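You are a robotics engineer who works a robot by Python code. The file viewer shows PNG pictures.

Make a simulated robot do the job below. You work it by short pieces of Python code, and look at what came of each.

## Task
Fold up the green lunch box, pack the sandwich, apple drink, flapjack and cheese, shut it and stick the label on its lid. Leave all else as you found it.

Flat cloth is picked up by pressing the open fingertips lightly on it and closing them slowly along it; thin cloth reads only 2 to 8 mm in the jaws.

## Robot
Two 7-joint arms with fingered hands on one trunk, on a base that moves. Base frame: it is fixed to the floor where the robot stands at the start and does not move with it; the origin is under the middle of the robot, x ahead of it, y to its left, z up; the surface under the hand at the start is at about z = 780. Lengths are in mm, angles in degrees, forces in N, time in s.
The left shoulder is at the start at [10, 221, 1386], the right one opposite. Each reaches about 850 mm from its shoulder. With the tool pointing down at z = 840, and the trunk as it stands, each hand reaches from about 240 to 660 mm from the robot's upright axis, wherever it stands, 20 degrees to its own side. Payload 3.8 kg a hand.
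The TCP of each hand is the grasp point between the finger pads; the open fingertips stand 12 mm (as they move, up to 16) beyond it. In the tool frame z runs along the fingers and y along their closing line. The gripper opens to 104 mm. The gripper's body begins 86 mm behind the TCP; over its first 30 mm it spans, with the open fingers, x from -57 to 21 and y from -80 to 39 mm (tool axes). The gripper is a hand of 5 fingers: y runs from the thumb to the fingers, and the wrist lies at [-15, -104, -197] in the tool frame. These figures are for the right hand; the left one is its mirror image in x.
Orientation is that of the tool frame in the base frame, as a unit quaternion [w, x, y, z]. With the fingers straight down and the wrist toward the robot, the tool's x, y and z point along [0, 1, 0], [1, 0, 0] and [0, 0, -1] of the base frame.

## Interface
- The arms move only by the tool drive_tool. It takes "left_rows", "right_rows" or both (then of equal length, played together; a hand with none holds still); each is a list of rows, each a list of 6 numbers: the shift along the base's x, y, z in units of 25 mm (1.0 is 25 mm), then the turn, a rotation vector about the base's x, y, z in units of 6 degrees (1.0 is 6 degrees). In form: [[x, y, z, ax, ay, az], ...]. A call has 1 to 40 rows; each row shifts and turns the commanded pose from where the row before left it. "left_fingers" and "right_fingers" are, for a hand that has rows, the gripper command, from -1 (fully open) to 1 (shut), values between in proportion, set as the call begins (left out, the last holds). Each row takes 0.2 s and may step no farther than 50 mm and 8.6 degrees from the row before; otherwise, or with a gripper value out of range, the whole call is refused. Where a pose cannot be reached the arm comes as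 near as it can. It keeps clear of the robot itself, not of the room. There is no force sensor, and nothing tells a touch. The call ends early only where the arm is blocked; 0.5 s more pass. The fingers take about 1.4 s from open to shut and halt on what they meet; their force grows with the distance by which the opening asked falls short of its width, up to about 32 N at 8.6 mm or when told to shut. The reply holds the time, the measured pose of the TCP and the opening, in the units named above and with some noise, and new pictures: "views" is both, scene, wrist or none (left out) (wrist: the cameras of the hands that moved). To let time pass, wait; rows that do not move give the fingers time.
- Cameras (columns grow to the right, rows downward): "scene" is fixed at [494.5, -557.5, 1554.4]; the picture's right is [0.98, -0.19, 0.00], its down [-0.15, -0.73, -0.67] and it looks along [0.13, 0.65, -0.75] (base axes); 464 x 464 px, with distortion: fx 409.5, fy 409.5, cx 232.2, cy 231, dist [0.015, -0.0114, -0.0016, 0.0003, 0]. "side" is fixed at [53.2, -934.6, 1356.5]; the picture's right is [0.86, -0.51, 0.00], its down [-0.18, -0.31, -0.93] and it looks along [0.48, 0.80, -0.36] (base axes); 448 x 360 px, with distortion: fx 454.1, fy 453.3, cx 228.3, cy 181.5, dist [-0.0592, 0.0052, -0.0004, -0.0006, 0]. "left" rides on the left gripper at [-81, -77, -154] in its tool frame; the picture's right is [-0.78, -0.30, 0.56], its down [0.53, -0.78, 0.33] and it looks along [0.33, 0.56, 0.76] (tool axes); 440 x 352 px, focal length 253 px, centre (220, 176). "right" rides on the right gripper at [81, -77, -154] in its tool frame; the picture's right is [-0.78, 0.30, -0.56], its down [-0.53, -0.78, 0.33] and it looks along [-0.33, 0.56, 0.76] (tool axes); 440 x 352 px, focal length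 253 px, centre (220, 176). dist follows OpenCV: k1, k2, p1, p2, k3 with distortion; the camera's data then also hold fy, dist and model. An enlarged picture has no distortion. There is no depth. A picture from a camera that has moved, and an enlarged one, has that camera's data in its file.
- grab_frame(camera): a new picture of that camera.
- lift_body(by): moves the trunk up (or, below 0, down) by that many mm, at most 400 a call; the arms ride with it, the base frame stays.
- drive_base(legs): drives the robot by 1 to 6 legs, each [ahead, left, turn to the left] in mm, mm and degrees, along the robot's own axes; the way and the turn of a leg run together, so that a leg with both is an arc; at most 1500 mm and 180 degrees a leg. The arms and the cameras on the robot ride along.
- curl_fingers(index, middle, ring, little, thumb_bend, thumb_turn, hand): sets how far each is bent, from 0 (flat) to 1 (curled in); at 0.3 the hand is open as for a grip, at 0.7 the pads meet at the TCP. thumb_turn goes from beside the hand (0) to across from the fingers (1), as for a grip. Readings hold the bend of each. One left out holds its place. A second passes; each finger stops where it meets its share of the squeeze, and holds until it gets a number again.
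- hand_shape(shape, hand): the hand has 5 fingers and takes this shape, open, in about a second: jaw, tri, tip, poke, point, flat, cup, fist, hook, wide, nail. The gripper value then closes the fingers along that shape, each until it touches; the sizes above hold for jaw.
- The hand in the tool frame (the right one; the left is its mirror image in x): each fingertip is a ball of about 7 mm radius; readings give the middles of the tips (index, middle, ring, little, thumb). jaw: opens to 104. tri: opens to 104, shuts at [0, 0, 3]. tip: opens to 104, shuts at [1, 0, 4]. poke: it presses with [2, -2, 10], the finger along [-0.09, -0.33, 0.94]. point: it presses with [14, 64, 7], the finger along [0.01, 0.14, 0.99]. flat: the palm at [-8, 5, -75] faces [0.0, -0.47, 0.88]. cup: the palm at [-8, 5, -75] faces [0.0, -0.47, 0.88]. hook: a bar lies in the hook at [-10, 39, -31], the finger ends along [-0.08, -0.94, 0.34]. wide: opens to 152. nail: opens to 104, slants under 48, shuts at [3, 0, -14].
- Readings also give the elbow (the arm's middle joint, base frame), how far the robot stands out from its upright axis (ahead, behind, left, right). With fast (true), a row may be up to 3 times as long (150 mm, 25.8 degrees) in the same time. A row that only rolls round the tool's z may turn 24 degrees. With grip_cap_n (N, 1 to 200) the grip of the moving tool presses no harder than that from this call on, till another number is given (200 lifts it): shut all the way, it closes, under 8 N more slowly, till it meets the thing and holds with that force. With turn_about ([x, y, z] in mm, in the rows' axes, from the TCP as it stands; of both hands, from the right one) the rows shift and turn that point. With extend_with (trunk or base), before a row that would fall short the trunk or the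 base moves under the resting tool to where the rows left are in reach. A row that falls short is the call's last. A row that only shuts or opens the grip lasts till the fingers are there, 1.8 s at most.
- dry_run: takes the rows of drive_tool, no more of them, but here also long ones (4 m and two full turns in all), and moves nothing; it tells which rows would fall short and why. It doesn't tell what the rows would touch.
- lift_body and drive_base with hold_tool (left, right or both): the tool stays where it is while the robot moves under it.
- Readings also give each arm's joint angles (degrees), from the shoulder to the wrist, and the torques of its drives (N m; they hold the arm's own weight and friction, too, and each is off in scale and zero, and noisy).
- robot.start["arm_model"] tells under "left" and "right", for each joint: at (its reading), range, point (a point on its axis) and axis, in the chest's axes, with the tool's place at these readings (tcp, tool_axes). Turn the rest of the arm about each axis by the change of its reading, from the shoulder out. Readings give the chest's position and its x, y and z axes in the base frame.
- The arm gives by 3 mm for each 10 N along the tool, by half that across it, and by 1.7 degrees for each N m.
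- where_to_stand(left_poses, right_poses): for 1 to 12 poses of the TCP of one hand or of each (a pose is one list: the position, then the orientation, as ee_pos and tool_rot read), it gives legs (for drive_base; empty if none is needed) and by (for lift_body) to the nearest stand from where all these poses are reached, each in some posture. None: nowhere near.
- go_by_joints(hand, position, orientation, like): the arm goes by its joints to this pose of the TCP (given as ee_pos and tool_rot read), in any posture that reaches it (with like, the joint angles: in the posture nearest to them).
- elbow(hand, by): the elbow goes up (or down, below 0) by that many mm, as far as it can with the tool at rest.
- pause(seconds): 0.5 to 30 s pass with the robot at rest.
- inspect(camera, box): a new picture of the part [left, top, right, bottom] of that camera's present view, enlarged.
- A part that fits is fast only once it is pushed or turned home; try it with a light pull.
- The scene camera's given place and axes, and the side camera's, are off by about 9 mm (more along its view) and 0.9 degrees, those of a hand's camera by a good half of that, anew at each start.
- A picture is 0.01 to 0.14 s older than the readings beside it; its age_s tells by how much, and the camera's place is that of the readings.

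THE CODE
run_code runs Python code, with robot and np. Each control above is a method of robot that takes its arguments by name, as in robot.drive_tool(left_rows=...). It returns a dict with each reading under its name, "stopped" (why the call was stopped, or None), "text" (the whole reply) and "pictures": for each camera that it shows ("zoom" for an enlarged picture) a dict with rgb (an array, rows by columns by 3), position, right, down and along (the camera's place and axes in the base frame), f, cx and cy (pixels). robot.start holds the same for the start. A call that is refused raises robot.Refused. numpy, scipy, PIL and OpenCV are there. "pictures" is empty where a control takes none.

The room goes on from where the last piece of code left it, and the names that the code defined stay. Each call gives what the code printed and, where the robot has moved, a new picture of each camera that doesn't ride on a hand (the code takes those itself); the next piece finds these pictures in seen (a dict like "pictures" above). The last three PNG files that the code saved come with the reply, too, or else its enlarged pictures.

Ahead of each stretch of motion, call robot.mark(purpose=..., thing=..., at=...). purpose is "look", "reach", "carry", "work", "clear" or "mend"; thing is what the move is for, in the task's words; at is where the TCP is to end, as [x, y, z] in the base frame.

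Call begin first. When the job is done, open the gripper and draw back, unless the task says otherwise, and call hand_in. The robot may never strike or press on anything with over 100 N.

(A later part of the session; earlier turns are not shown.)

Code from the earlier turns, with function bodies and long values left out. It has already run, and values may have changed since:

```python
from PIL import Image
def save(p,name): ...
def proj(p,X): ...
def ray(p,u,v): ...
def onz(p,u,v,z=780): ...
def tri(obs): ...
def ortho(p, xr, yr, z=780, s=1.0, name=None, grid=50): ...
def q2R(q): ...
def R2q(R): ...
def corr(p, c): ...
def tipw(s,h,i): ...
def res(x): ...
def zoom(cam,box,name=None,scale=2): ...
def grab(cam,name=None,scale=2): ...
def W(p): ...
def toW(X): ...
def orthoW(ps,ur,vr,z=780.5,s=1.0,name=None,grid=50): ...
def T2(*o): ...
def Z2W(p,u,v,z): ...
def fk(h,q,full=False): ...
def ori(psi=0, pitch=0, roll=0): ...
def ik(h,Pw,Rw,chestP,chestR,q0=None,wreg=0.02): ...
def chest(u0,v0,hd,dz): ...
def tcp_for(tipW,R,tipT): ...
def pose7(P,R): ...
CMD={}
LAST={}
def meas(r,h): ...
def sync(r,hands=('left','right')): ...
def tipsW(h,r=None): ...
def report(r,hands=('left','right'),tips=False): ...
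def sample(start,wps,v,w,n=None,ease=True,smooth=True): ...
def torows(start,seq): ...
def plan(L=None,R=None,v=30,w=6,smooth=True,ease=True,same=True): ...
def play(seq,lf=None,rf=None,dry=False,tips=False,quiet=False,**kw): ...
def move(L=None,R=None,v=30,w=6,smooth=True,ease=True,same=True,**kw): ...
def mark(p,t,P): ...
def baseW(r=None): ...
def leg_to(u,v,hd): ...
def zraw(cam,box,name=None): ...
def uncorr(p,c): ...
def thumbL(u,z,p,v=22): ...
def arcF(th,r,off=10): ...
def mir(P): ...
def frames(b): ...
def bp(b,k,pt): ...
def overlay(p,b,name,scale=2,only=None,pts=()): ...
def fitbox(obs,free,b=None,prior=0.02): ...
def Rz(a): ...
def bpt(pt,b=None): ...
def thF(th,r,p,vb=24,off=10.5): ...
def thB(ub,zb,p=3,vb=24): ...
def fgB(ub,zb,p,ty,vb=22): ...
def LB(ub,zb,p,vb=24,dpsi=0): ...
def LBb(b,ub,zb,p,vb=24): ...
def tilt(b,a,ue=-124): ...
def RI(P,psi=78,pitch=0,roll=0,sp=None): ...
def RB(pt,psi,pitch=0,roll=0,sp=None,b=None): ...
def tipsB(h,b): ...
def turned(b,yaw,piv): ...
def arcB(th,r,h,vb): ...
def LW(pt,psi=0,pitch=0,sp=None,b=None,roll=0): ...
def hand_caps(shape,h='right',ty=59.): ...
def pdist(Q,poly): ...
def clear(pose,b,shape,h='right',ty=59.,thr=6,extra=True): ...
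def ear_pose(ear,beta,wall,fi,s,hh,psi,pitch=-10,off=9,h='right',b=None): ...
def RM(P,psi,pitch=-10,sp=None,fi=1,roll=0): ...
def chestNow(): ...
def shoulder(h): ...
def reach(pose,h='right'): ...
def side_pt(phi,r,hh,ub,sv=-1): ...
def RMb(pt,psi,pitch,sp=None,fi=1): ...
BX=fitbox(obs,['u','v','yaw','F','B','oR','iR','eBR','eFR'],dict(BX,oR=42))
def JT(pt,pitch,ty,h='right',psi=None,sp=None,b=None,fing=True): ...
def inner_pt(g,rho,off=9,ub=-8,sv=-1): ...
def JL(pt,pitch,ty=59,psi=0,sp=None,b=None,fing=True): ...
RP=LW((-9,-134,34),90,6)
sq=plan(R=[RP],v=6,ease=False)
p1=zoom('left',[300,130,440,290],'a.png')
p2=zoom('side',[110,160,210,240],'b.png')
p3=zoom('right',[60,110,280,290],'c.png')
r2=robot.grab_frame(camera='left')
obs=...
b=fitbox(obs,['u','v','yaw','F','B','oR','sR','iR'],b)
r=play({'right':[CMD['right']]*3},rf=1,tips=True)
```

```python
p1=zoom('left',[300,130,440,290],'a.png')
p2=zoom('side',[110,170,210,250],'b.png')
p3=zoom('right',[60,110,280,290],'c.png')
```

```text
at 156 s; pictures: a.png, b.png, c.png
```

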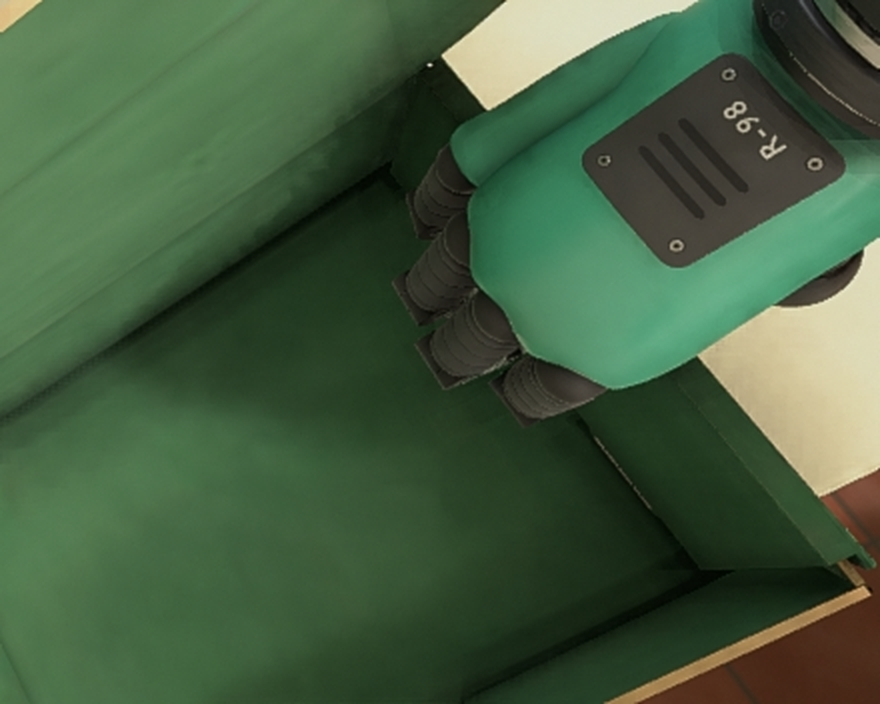

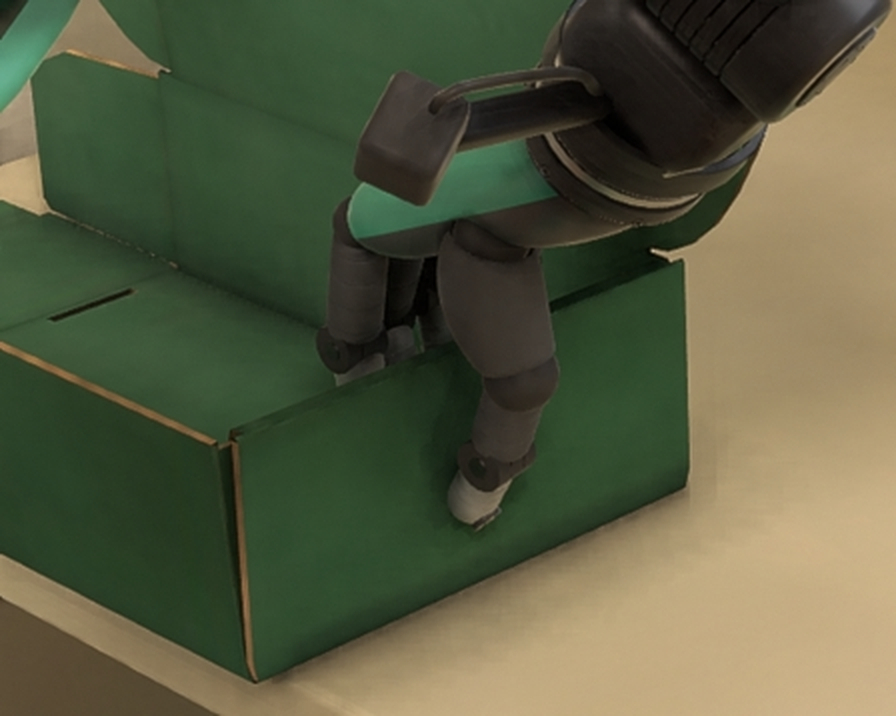

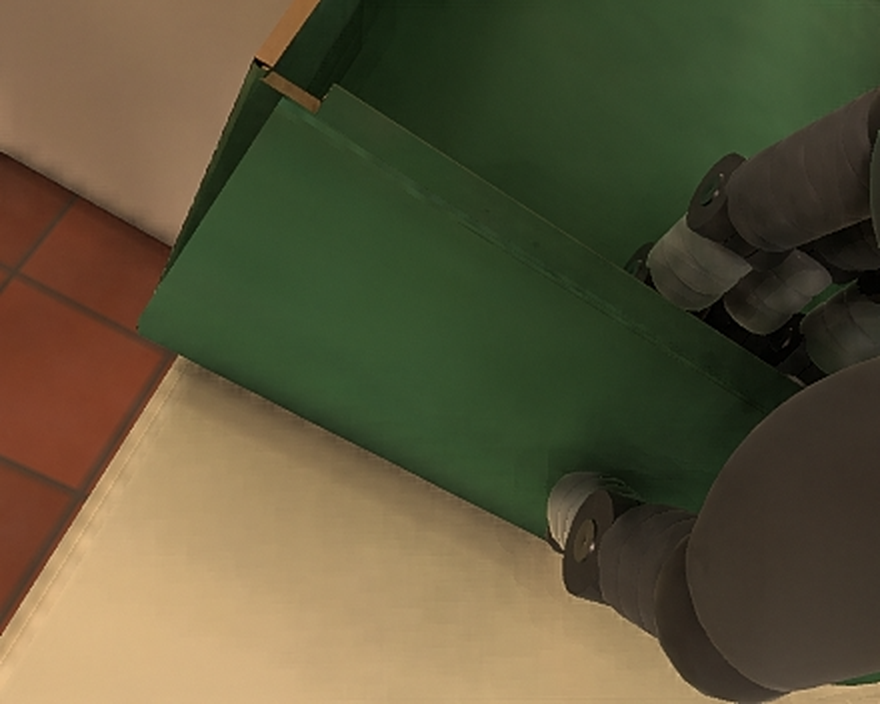

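```python
R1=LW((-4,-121.5,17.5),90,3); R2=LW((-4,-126,19),90,8)
print(clear(R1,BX,'jaw','right',19,thr=8)); play(plan(R=[R1,R2],v=6),dry=True)
mark('work','right inner wall of the lunch box',R2[0])
play(plan(R=[R1],v=6,ease=False),rf=0.5,tips=True)
sq=plan(R=[R2],v=1.2,w=1,ease=False); sq['right']+=[sq['right'][-1]]*3
r=play(sq,rf=1,tips=True); print(LAST['right_fingertips'])
p1=zoom('left',[300,130,440,290],'a.png')
p2=zoom('side',[110,170,210,250],'b.png')
p3=zoom('right',[60,110,280,290],'c.png')
```

```text
i/floor:7.0 i/iR:-5.9 m/floor:7.0 m/iR:-5.9 r/iR:-4.8 l/iR:-0.6 t/floor:6.4 t/eFR:1.3 t/eBR:5.2 t/oR:-3.5
6 rows; every row is in reach
right: P [ -47.  -119.7  800.1] dev [1.1 0.9 0.1] rot [-0.1 -0.1 -0.4] w 28.2 elbow [-171. -454. 1198.] q [  95.   13. -133.   72.  -21.   20.  110.]
   tips [[-52.8, -97.4, 797.3], [-35.8, -96.7, 798.3], [-19.9, -97.7, 801.6], [-3.7, -100.6, 812.8], [-47.2, -138.5, 796.4]] bend [0.58, 0.58, 0.59, 0.62, 0.61, 1.0]
right: P [ -47.5 -124.8  800.6] dev [ 0.5  0.3 -0.9] rot [-0.6  0.2 -0.1] w 13.8 elbow [-178. -478. 1179.] q [  91.   18. -128.   73.  -21.   20.  104.]
   tips [[-53.1, -110.2, 799.5], [-36.5, -111.6, 799.8], [-21.0, -110.9, 803.7], [-4.2, -111.1, 814.3], [-49.0, -129.4, 799.7]] bend [0.66, 0.66, 0.66, 0.65, 0.68, 1.0]
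[[5.7, 14.3, 3.0], [-11.0, 13.1, 2.5], [-26.4, 14.4, -1.3], [-43.2, 15.7, -11.9], [1.4, -4.7, 0.3]]
at 159 s; pictures: scene, side, a.png, b.png, c.png
```

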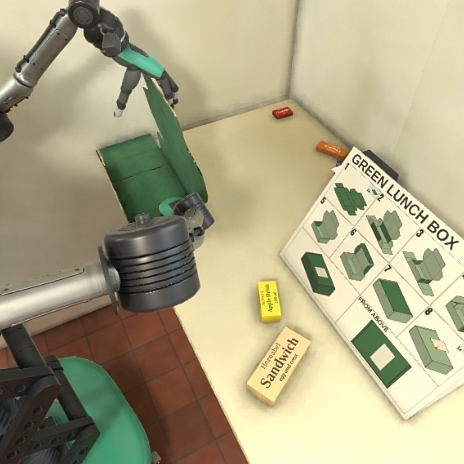

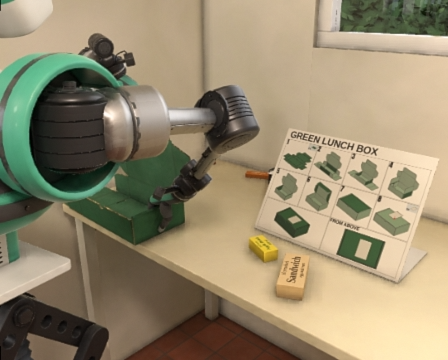

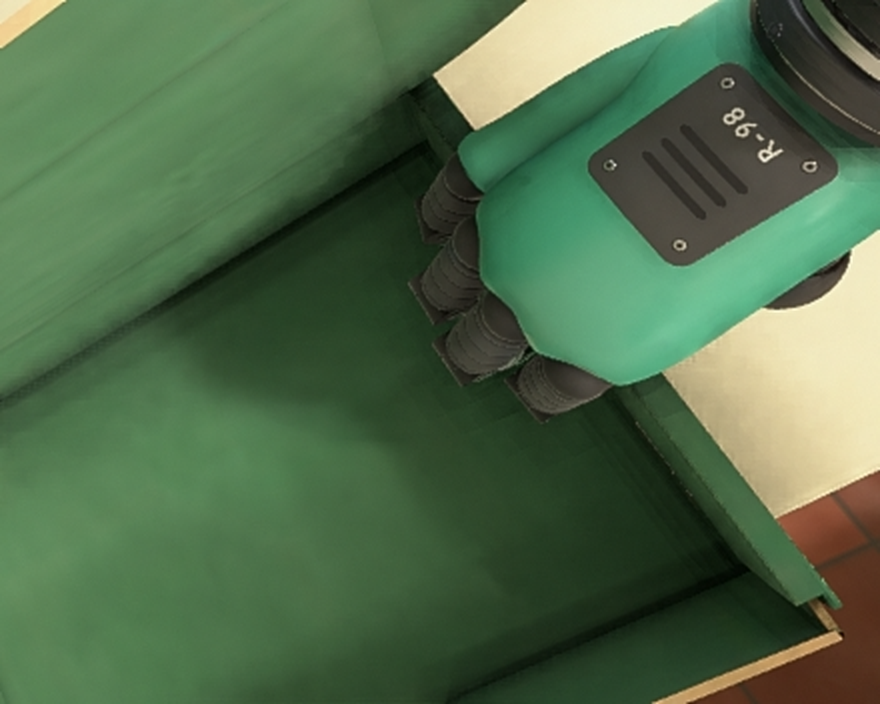

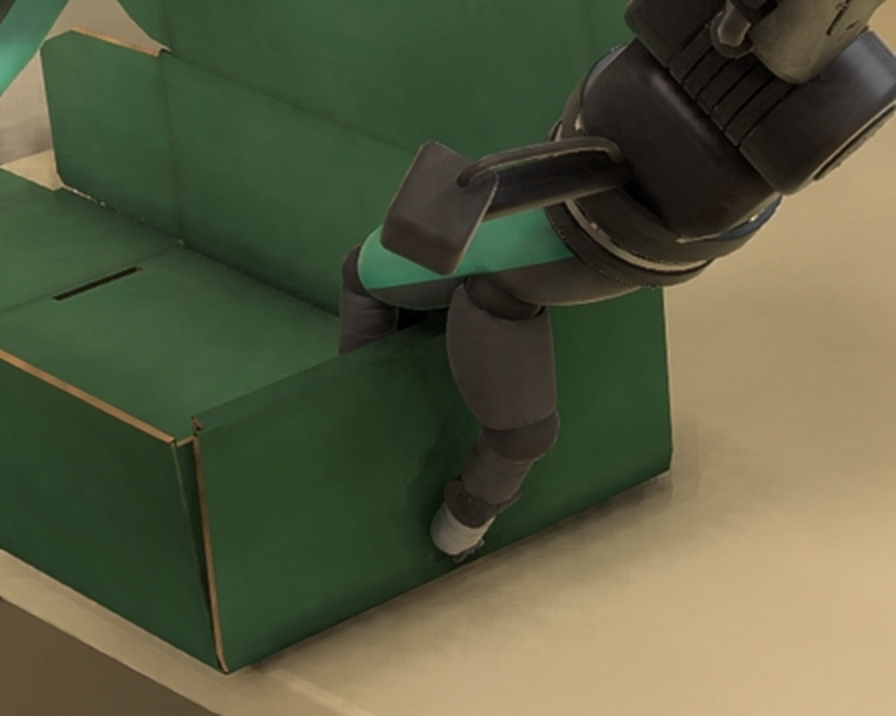

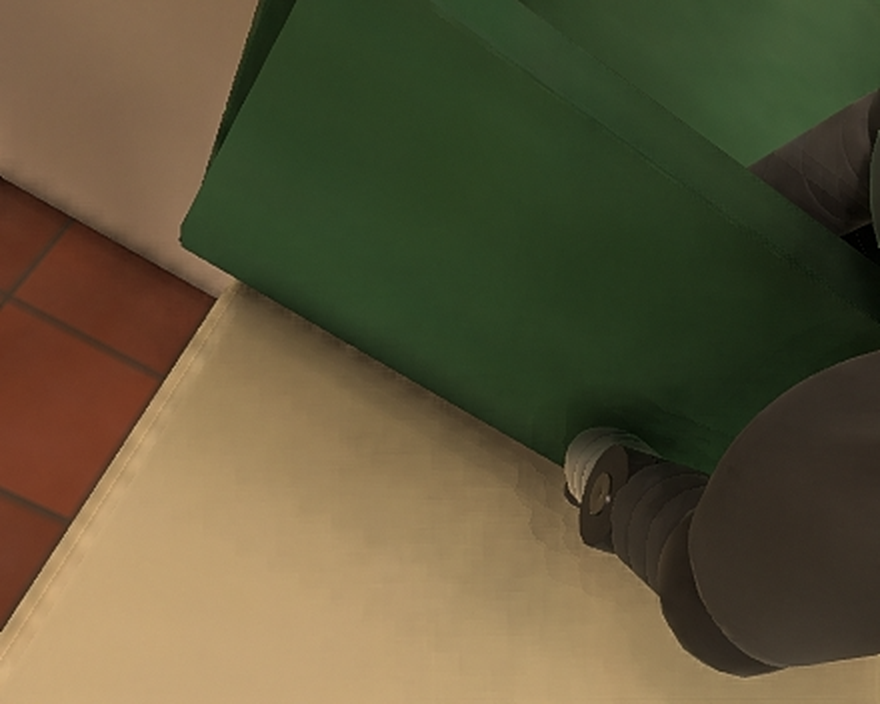

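```python
b=dict(BX,sR=65,iR=115)
obs=[(p1,'F',(-165,-131,-1.5),841,635),(p1,'oR',(-87,-211,-3),840,608),(p1,'iR',(-82,-218,-3),800,604),(p1,'B',(166,-131,0),425,83),
(p2,'oR',(-87,-211,-3),197,435),(p2,'oR',(87,-134,-3),670,470),(p2,'oR',(-87,-134,-3),226,671),(p2,'F',(-165,-131,-1.5),174,441),(p2,'floor',(28,127,0),55,298),(p2,'floor',(63,127,0),141,269),(p2,'sR',(-82,-218,-3),194,419),(p2,'eBL',(147,212,0),41,42),
(p3,'oR',(-87,-134,-3),182,243)]
b=fitbox(obs,['u','v','z','yaw','pitch','roll','F','B','oR','sR'],b)
overlay(p2,b,'a.png')
p5=zoom('left',[385,185,440,240],'b.png')
p6=zoom('side',[122,208,152,232],'c.png')
```

```text
{'u': -40.7, 'v': 9.0, 'z': 786.4, 'yaw': -2.4, 'pitch': -2.3, 'roll': -0.2, 'F': 86.2, 'B': 91.1, 'oR': 89.9, 'sR': 58.1} res [-0.4 -0.8  0.5 -1.4 -1.3 -0.8 -0.1 -0.4 -0.3  1.6  0.6 -1.1 -0.6  1.1 -1.2  0.1  0.6 -0.1 -0.4 -1.   0.3 -2.  -0.3  0.7 -2.9 -1.1]
at 159 s; pictures: a.png, b.png, c.png
```

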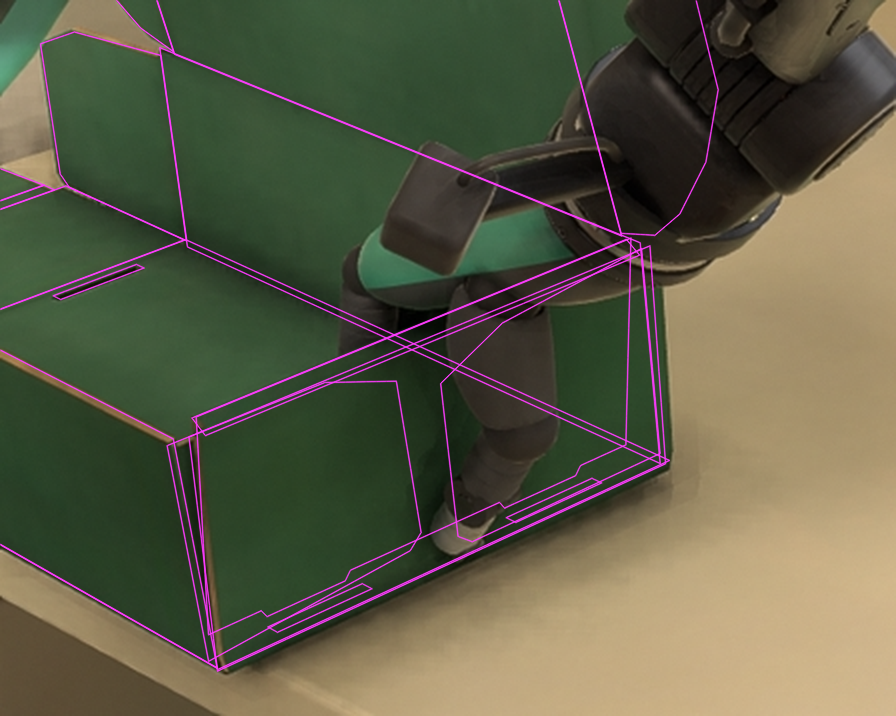

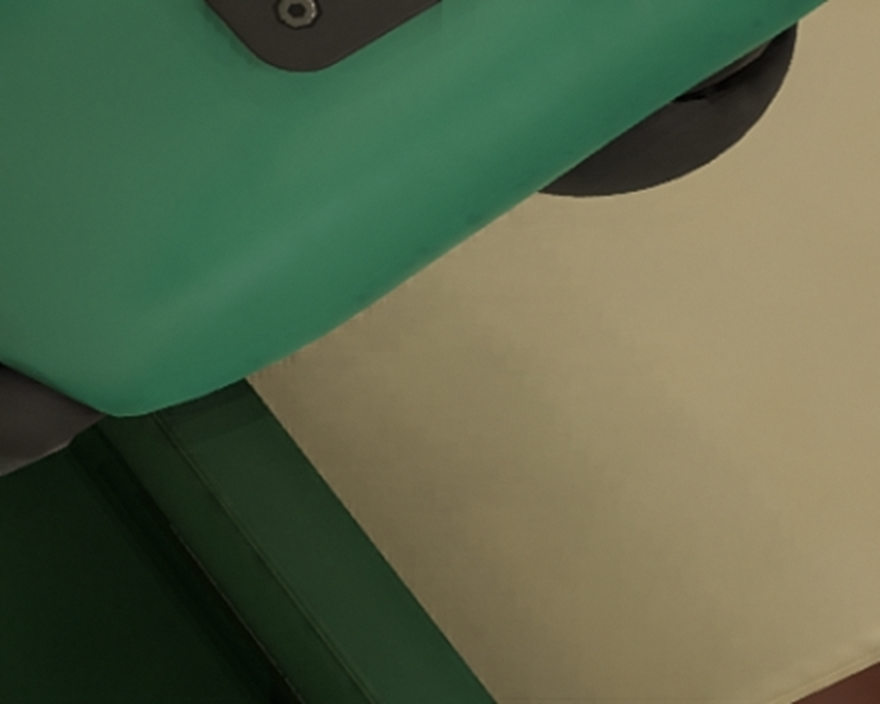

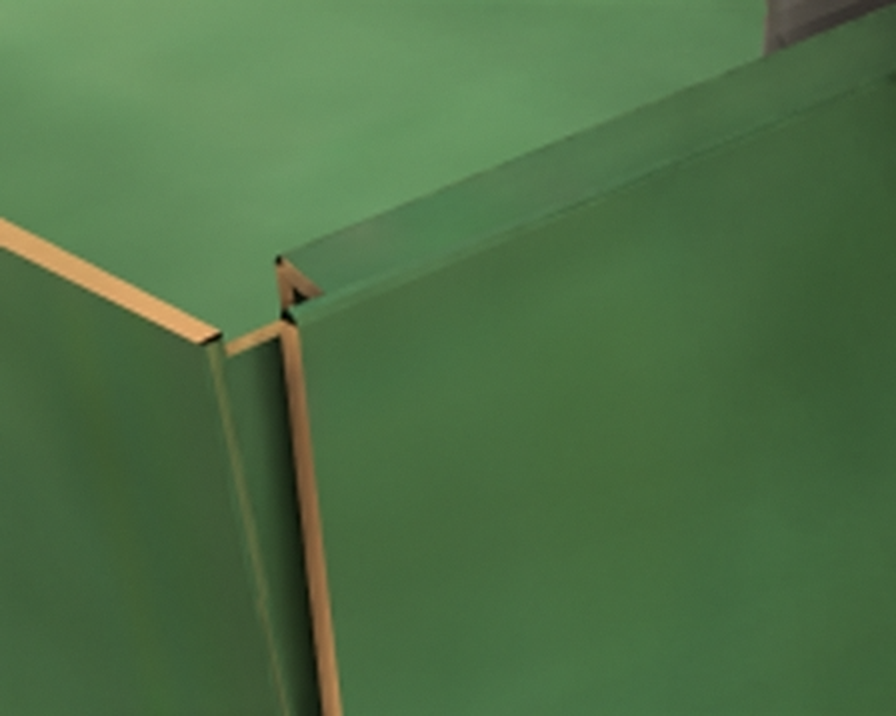

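```python
BX.update(b)
P,R=CMD['right']; R3=(P+np.array([0,-3,-8.5]),ori(90-0.3,4))
L3=(CMD['left'][0]+np.array([10,0,0]),CMD['left'][1])
mark('work','right inner wall of the lunch box',R3[0])
sq=plan(L=[L3],R=[R3],v=2.5,w=1,ease=False)
r=play(sq,tips=True,grip_cap_n=14); print(LAST['right_fingertips']); print([l for l in r['text'].split('\n') if 'click' in l or 'sound' in l or 'hear' in l])
p2=zoom('side',[110,170,210,250],'a.png')
p5=zoom('left',[300,130,440,290],'b.png')
p6=zoom('side',[122,208,152,232],'c.png')
```

```text
left: P [ -17.3   -7.8 1067.3] dev [-1.5  0.7 -1.4] rot [-0.1  0.1 -0.1] w 100.5 elbow [-332.  101. 1084.] q [  61.   21.  -29.   91.   39. -105.   18.]
   tips [[31.7, -15.5, 1054.2], [40.3, 0.6, 1053.1], [42.3, 16.6, 1056.2], [43.2, 33.0, 1075.6], [-76.6, -5.4, 1075.5]] bend [0.36, 0.3, 0.3, 0.3, 0.3, 0.97]
right: P [ -46.6 -125.8  796.3] dev [1.5 2.3 3.3] rot [ 0.1 -0.1 -0.1] w 15.7 elbow [-173. -463. 1189.] q [  94.   15. -132.   72.  -21.   20.  107.]
   tips [[-52.2, -111.2, 794.3], [-36.3, -111.8, 795.1], [-20.1, -111.7, 798.7], [-4.1, -112.1, 809.4], [-45.8, -131.7, 794.5]] bend [0.66, 0.66, 0.65, 0.66, 0.65, 1.0]
[[5.7, 14.3, 3.0], [-10.2, 13.9, 2.2], [-26.4, 14.4, -1.3], [-42.4, 14.9, -11.9], [-0.8, -6.1, 1.4]]
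[]
at 161 s; pictures: scene, side, a.png, b.png, c.png
```

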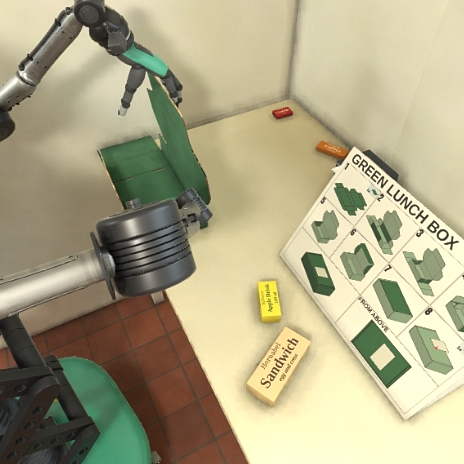

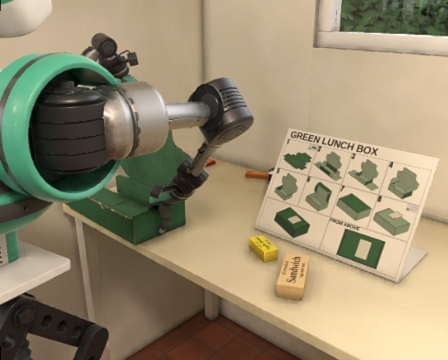

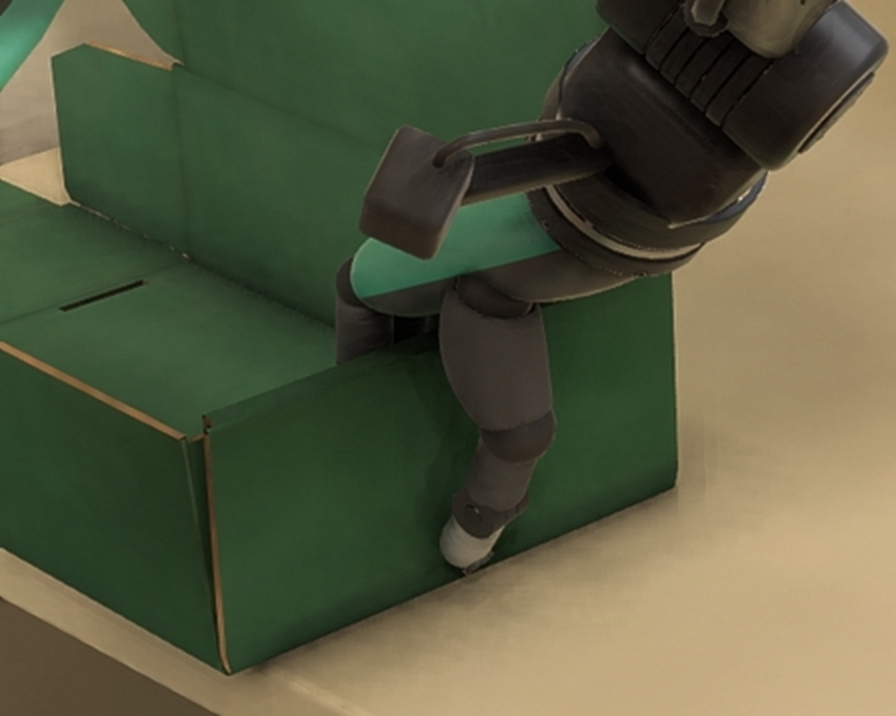

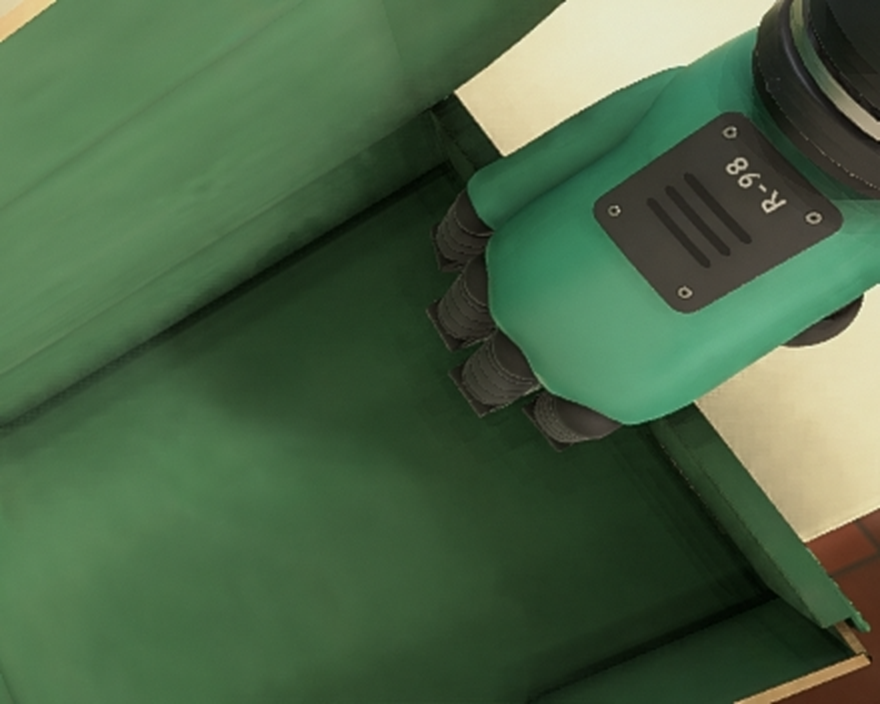

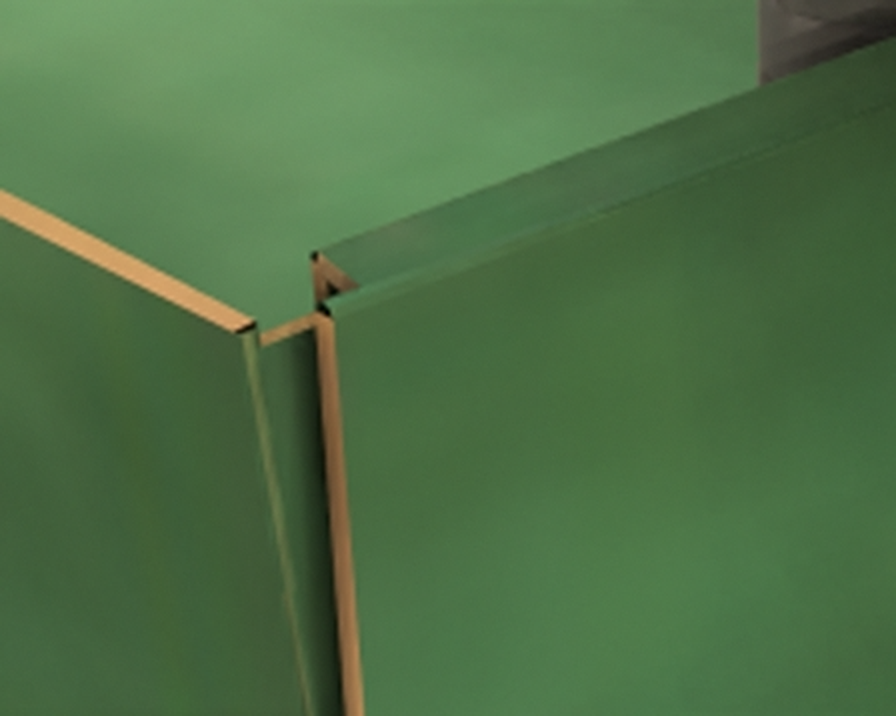

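```python
P,R=CMD['right']; R4=(P+np.array([0,-1,-1]),ori(90-0.6,14)); R5=(P+np.array([0,-3,-13]),ori(90-0.6,14))
mark('work','right inner wall of the lunch box',R5[0])
sq=plan(R=[R4,R5],v=3,w=3,ease=False)
r=play(sq,tips=True); print(LAST['right_fingertips']); print(r['text'][-300:])
p2=zoom('side',[110,170,210,250],'a.png')
p5=grab('right','b.png')
p6=zoom('side',[122,208,152,232],'c.png')
```

```text
right: P [ -46.1 -129.4  791.1] dev [ 1.9  1.6 11.1] rot [-0.2 -1.   0.1] w 14.8 elbow [-180. -505. 1146.] q [  83.   24. -119.   72.  -21.   21.   93.]
   tips [[-51.7, -114.8, 791.5], [-36.5, -115.2, 791.6], [-19.7, -116.0, 796.2], [-3.6, -116.3, 807.4], [-47.0, -134.9, 791.0]] bend [0.66, 0.66, 0.66, 0.65, 0.65, 1.0]
[[5.7, 14.3, 3.0], [-9.5, 14.0, 3.1], [-26.4, 14.4, -1.3], [-42.7, 16.9, -11.9], [0.8, -5.3, -1.2]]
a turn about the tool's z of: [190.0, -60.0]
trunk travel left (down, up): [-286.0, 170.0]
robot x, y, heading: [46.1, -161.4, 29.1]
stands out: [647.0, 360.0, 385.0, 394.0]
chest position: [35.0, -168.7, 1216.0]
chest axes: [[0.872, 0.4839, -0.074], [-0.4853, 0.8744, 0.0], [0.0647, 0.0359, 0.9973]]
at 163 s; pictures: scene, side, a.png, b.png, c.png
```

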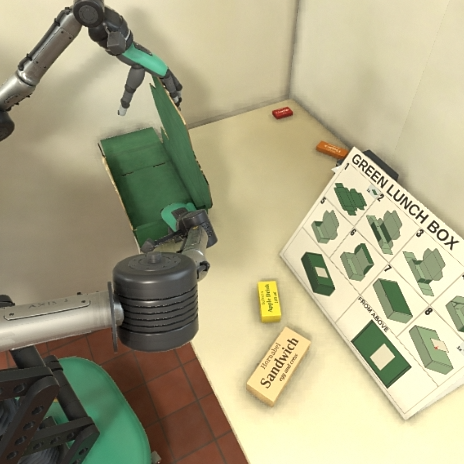

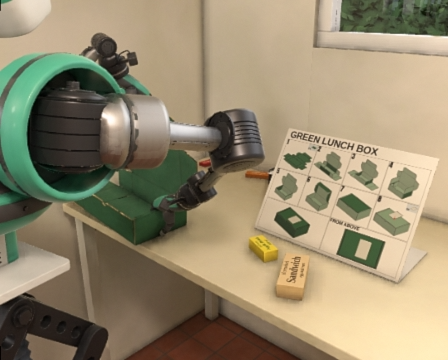

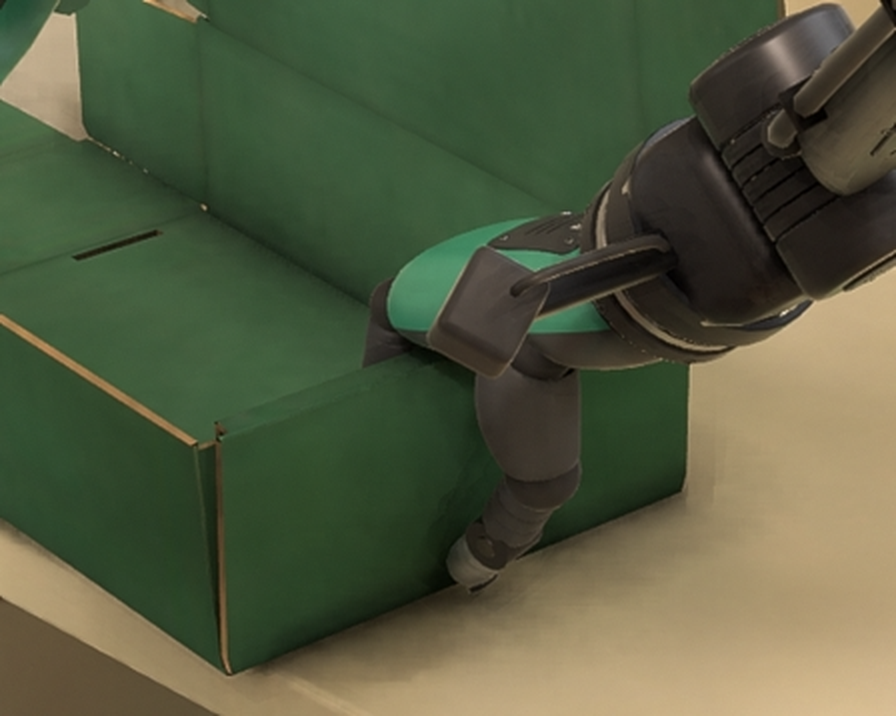

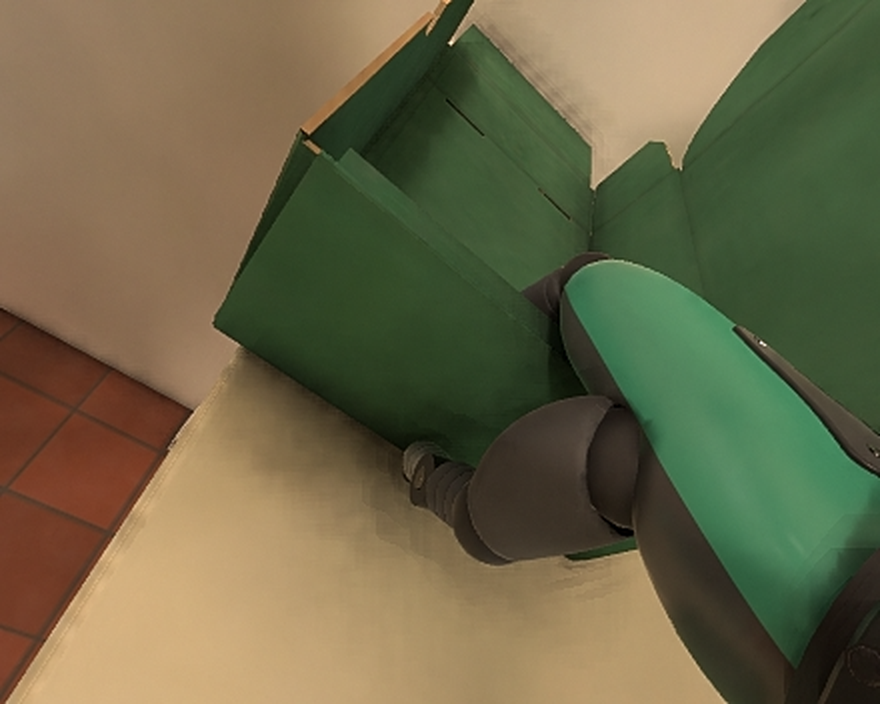

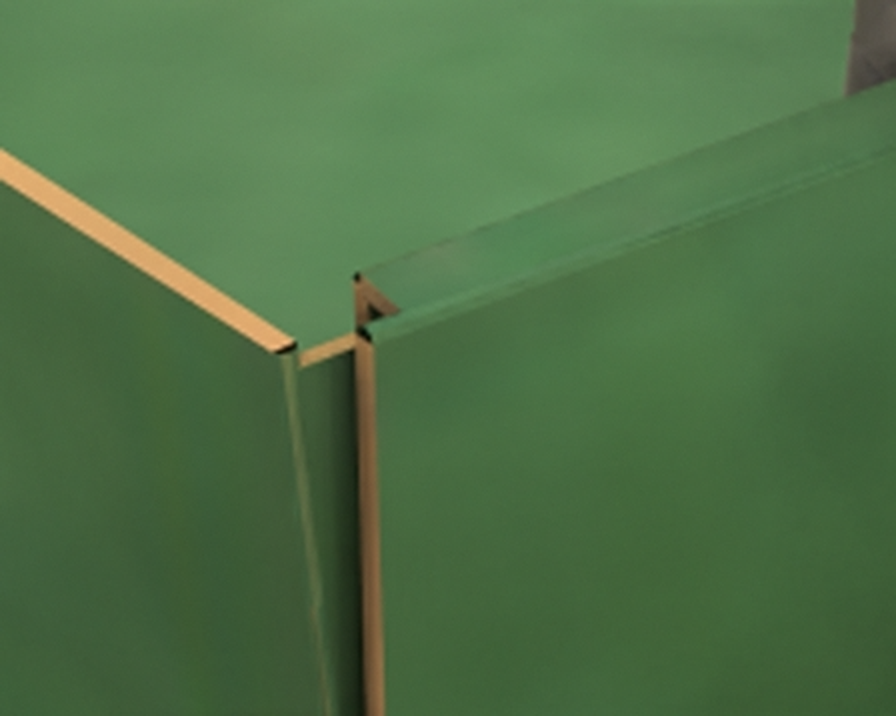

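```python
p1=zoom('right',[138,52,198,100],'a.png')
p3=zoom('left',[385,195,440,300],'b.png')
p4=zoom('scene',[120,200,180,260],'c.png')
```

```text
at 163 s; pictures: a.png, b.png, c.png
```

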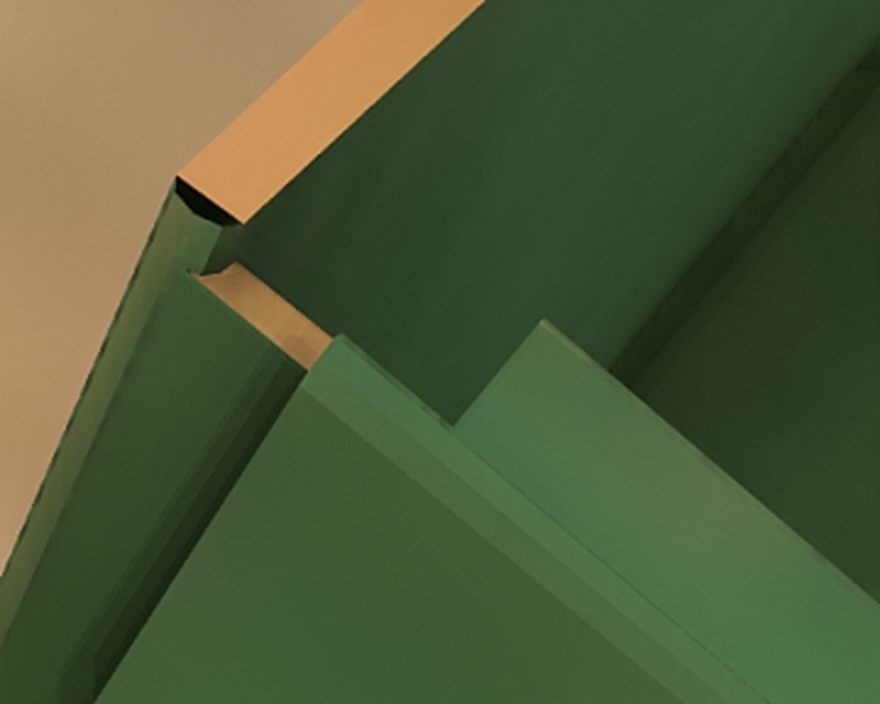

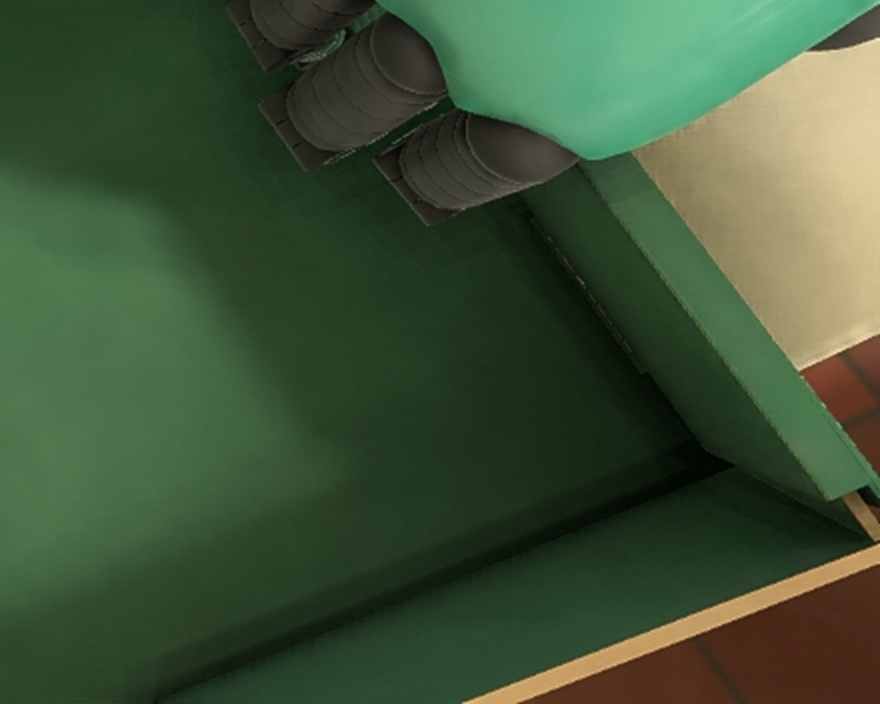

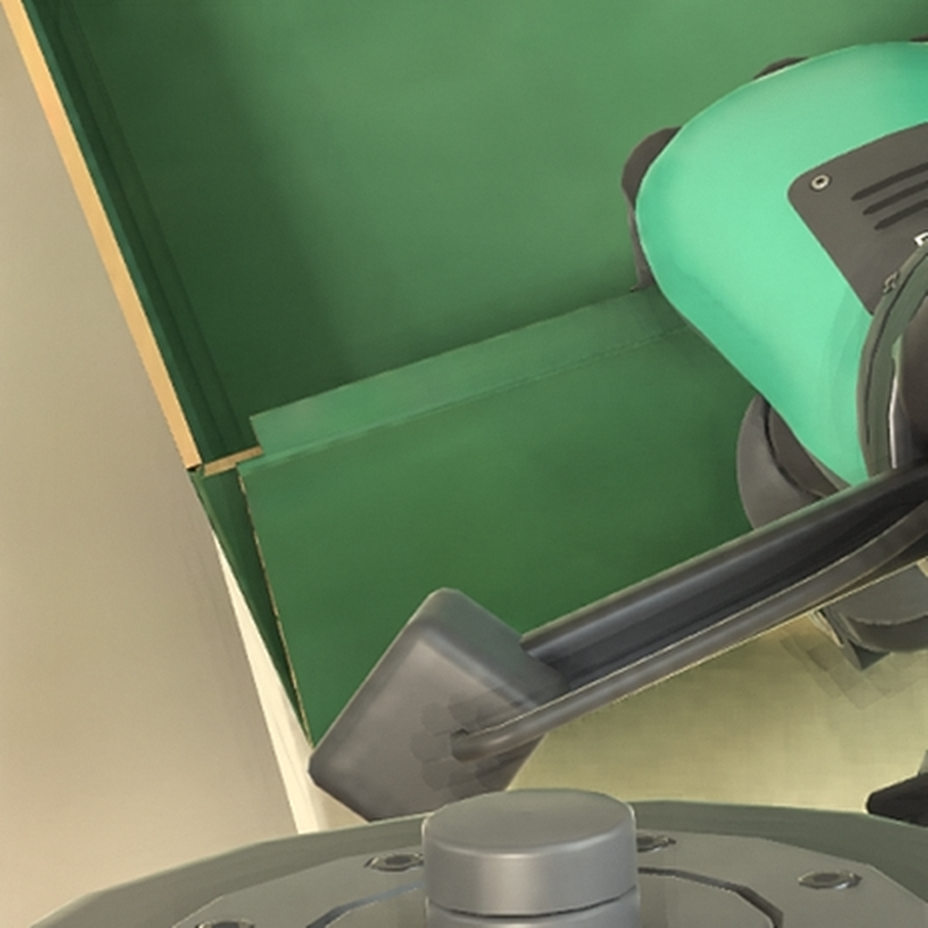

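```python
b=dict(BX,z=792,pitch=0,roll=4,sR=75,iR=105)
obs=[(p2,'oR',(-87,-211,-3),222,441),(p2,'oR',(87,-134,-3),685,490),(p2,'oR',(-87,-134,-3),229,673),(p2,'F',(-165,-131,-1.5),195,445),(p2,'floor',(28,127,0),74,259),(p2,'floor',(63,127,0),161,232),
(p5,'oR',(-87,-134,-3),213,324),(p5,'oR',(-87,-211,-3),318,154),(p5,'F',(-165,-131,-1.5),304,131),(p5,'floor',(-63,127,0),446,98),(p5,'floor',(-28,127,0),484,136),(p5,'floor',(28,127,0),538,187),(p5,'floor',(63,127,0),571,220)]
b=fitbox(obs,['u','v','z','yaw','pitch','roll','F','oR'],b)
for s in (55,65,75,90):
    bb=dict(b,sR=s,iR=180-s)
    pts=[('sR',(-82,-211,-3)),('sR',(-82,-218,-3)),('oR',(-87,-211,-3)),('F',(-165,-131,-3)),('F',(-165,-110,-3))]
    uv=np.array([proj(p6,W(bp(bb,k,q)))[0]*2 for k,q in pts]); print(s,np.round(uv).tolist(),'slope',(uv[0]-uv[1])[1]/(uv[0]-uv[1])[0],(uv[3]-uv[4])[1]/(uv[3]-uv[4])[0],'apex-outer',uv[1]-uv[2])
    uv=np.array([proj(p1,W(bp(bb,k,q)))[0]*2 for k,q in pts]); print('   right cam',np.round(uv).tolist(), np.linalg.norm(uv[0]-uv[1]))
    uv=np.array([proj(p4,W(bp(bb,k,q)))[0]*2 for k,q in pts]); print('   scene cam',np.round(uv).tolist(), uv[1]-uv[2])
p7=zoom('side',[130,216,144,227],'a.png')
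```

```text
{'u': -37.9, 'v': 4.4, 'z': 792.6, 'yaw': -3.3, 'pitch': 0.0, 'roll': 3.9, 'F': 86.0, 'oR': 90.0} res [ 0.1  1.1  0.2  0.2  0.5  1.1  0.2 -0.1 -0.1  0.6 -0.9  0.6 -0.7  0.3  0.8 -0.5  0.8 -1.5  0.9  1.2  0.2 -0.6  0.9  0.6  0.  -1.3]
55 [[423.0, 317.0], [383.0, 251.0], [379.0, 350.0], [276.0, 355.0], [137.0, 266.0]] slope 1.6364502678463106 0.6408779117237969 apex-outer [  4.1 -98.8]
   right cam [[499.0, 429.0], [629.0, 259.0], [335.0, 353.0], [192.0, 117.0], [446.0, -106.0]] 214.25326728243706
   scene cam [[278.0, 464.0], [262.0, 418.0], [247.0, 483.0], [189.0, 476.0], [148.0, 373.0]] [ 14.7 -64.7]
65 [[422.0, 315.0], [378.0, 257.0], [379.0, 350.0], [276.0, 355.0], [137.0, 266.0]] slope 1.308362583003793 0.6408779117237969 apex-outer [ -1.1 -92.7]
   right cam [[504.0, 423.0], [623.0, 270.0], [335.0, 353.0], [192.0, 117.0], [446.0, -106.0]] 193.67554478203863
   scene cam [[277.0, 462.0], [261.0, 418.0], [247.0, 483.0], [189.0, 476.0], [148.0, 373.0]] [ 14.1 -64.9]
75 [[420.0, 313.0], [374.0, 265.0], [379.0, 350.0], [276.0, 355.0], [137.0, 266.0]] slope 1.0238249766590903 0.6408779117237969 apex-outer [ -5.2 -84.7]
   right cam [[508.0, 417.0], [613.0, 286.0], [335.0, 353.0], [192.0, 117.0], [446.0, -106.0]] 167.64539538140093
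   scene cam [[277.0, 461.0], [261.0, 419.0], [247.0, 483.0], [189.0, 476.0], [148.0, 373.0]] [ 13.9 -63.7]
90 [[417.0, 310.0], [370.0, 281.0], [379.0, 350.0], [276.0, 355.0], [137.0, 266.0]] slope 0.6298968485393318 0.6408779117237969 apex-outer [ -8.7 -69.3]
   right cam [[514.0, 411.0], [591.0, 319.0], [335.0, 353.0], [192.0, 117.0], [446.0, -106.0]] 120.48644366740625
   scene cam [[276.0, 458.0], [262.0, 424.0], [247.0, 483.0], [189.0, 476.0], [148.0, 373.0]] [ 14.6 -59.4]
at 163 s; pictures: a.png
```

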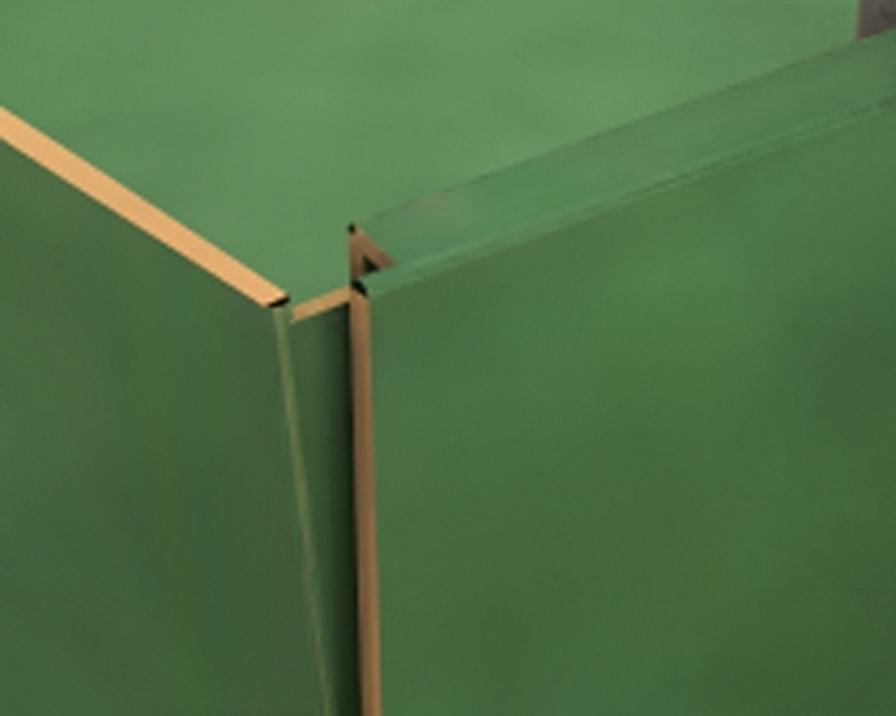

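```python
b.update(sR=78,iR=102)
obs=[(p3,'iR',(-81,-294,-3),700,450),(p3,'iR',(-82,-218,-3),828,498),(p3,'iR',(-60,-297,-3),645,373),(p3,'iR',(-31,-297,-3),533,218),(p3,'oR',(-87,-211,-3),880,503),(p3,'F',(-165,-131,0),873,541),(p3,'floor',(-86,-131,0),735,465)]
b2=fitbox(obs,['u','v','z','iR'],b)
overlay(p3,b2,'a.png',only=['iR','sR','floor','F'])
im=np.asarray(zoom('left',[395,222,428,268],'c.png')['rgb']).astype(float)
im=np.clip((im/ np.percentile(im,98))**0.8*255,0,255).astype(np.uint8); Image.fromarray(im).resize((im.shape[1]*2,im.shape[0]*2),Image.LANCZOS).save('b.png')
```

```text
{'u': -37.4, 'v': 6.9, 'z': 804.8, 'iR': 103.1} res [ 1.   0.7 -3.7  0.2 -2.8 -3.9  1.2  1.7  1.6  0.1  1.3  0.3  1.4  0.8]
at 163 s; pictures: a.png, c.png, b.png
```

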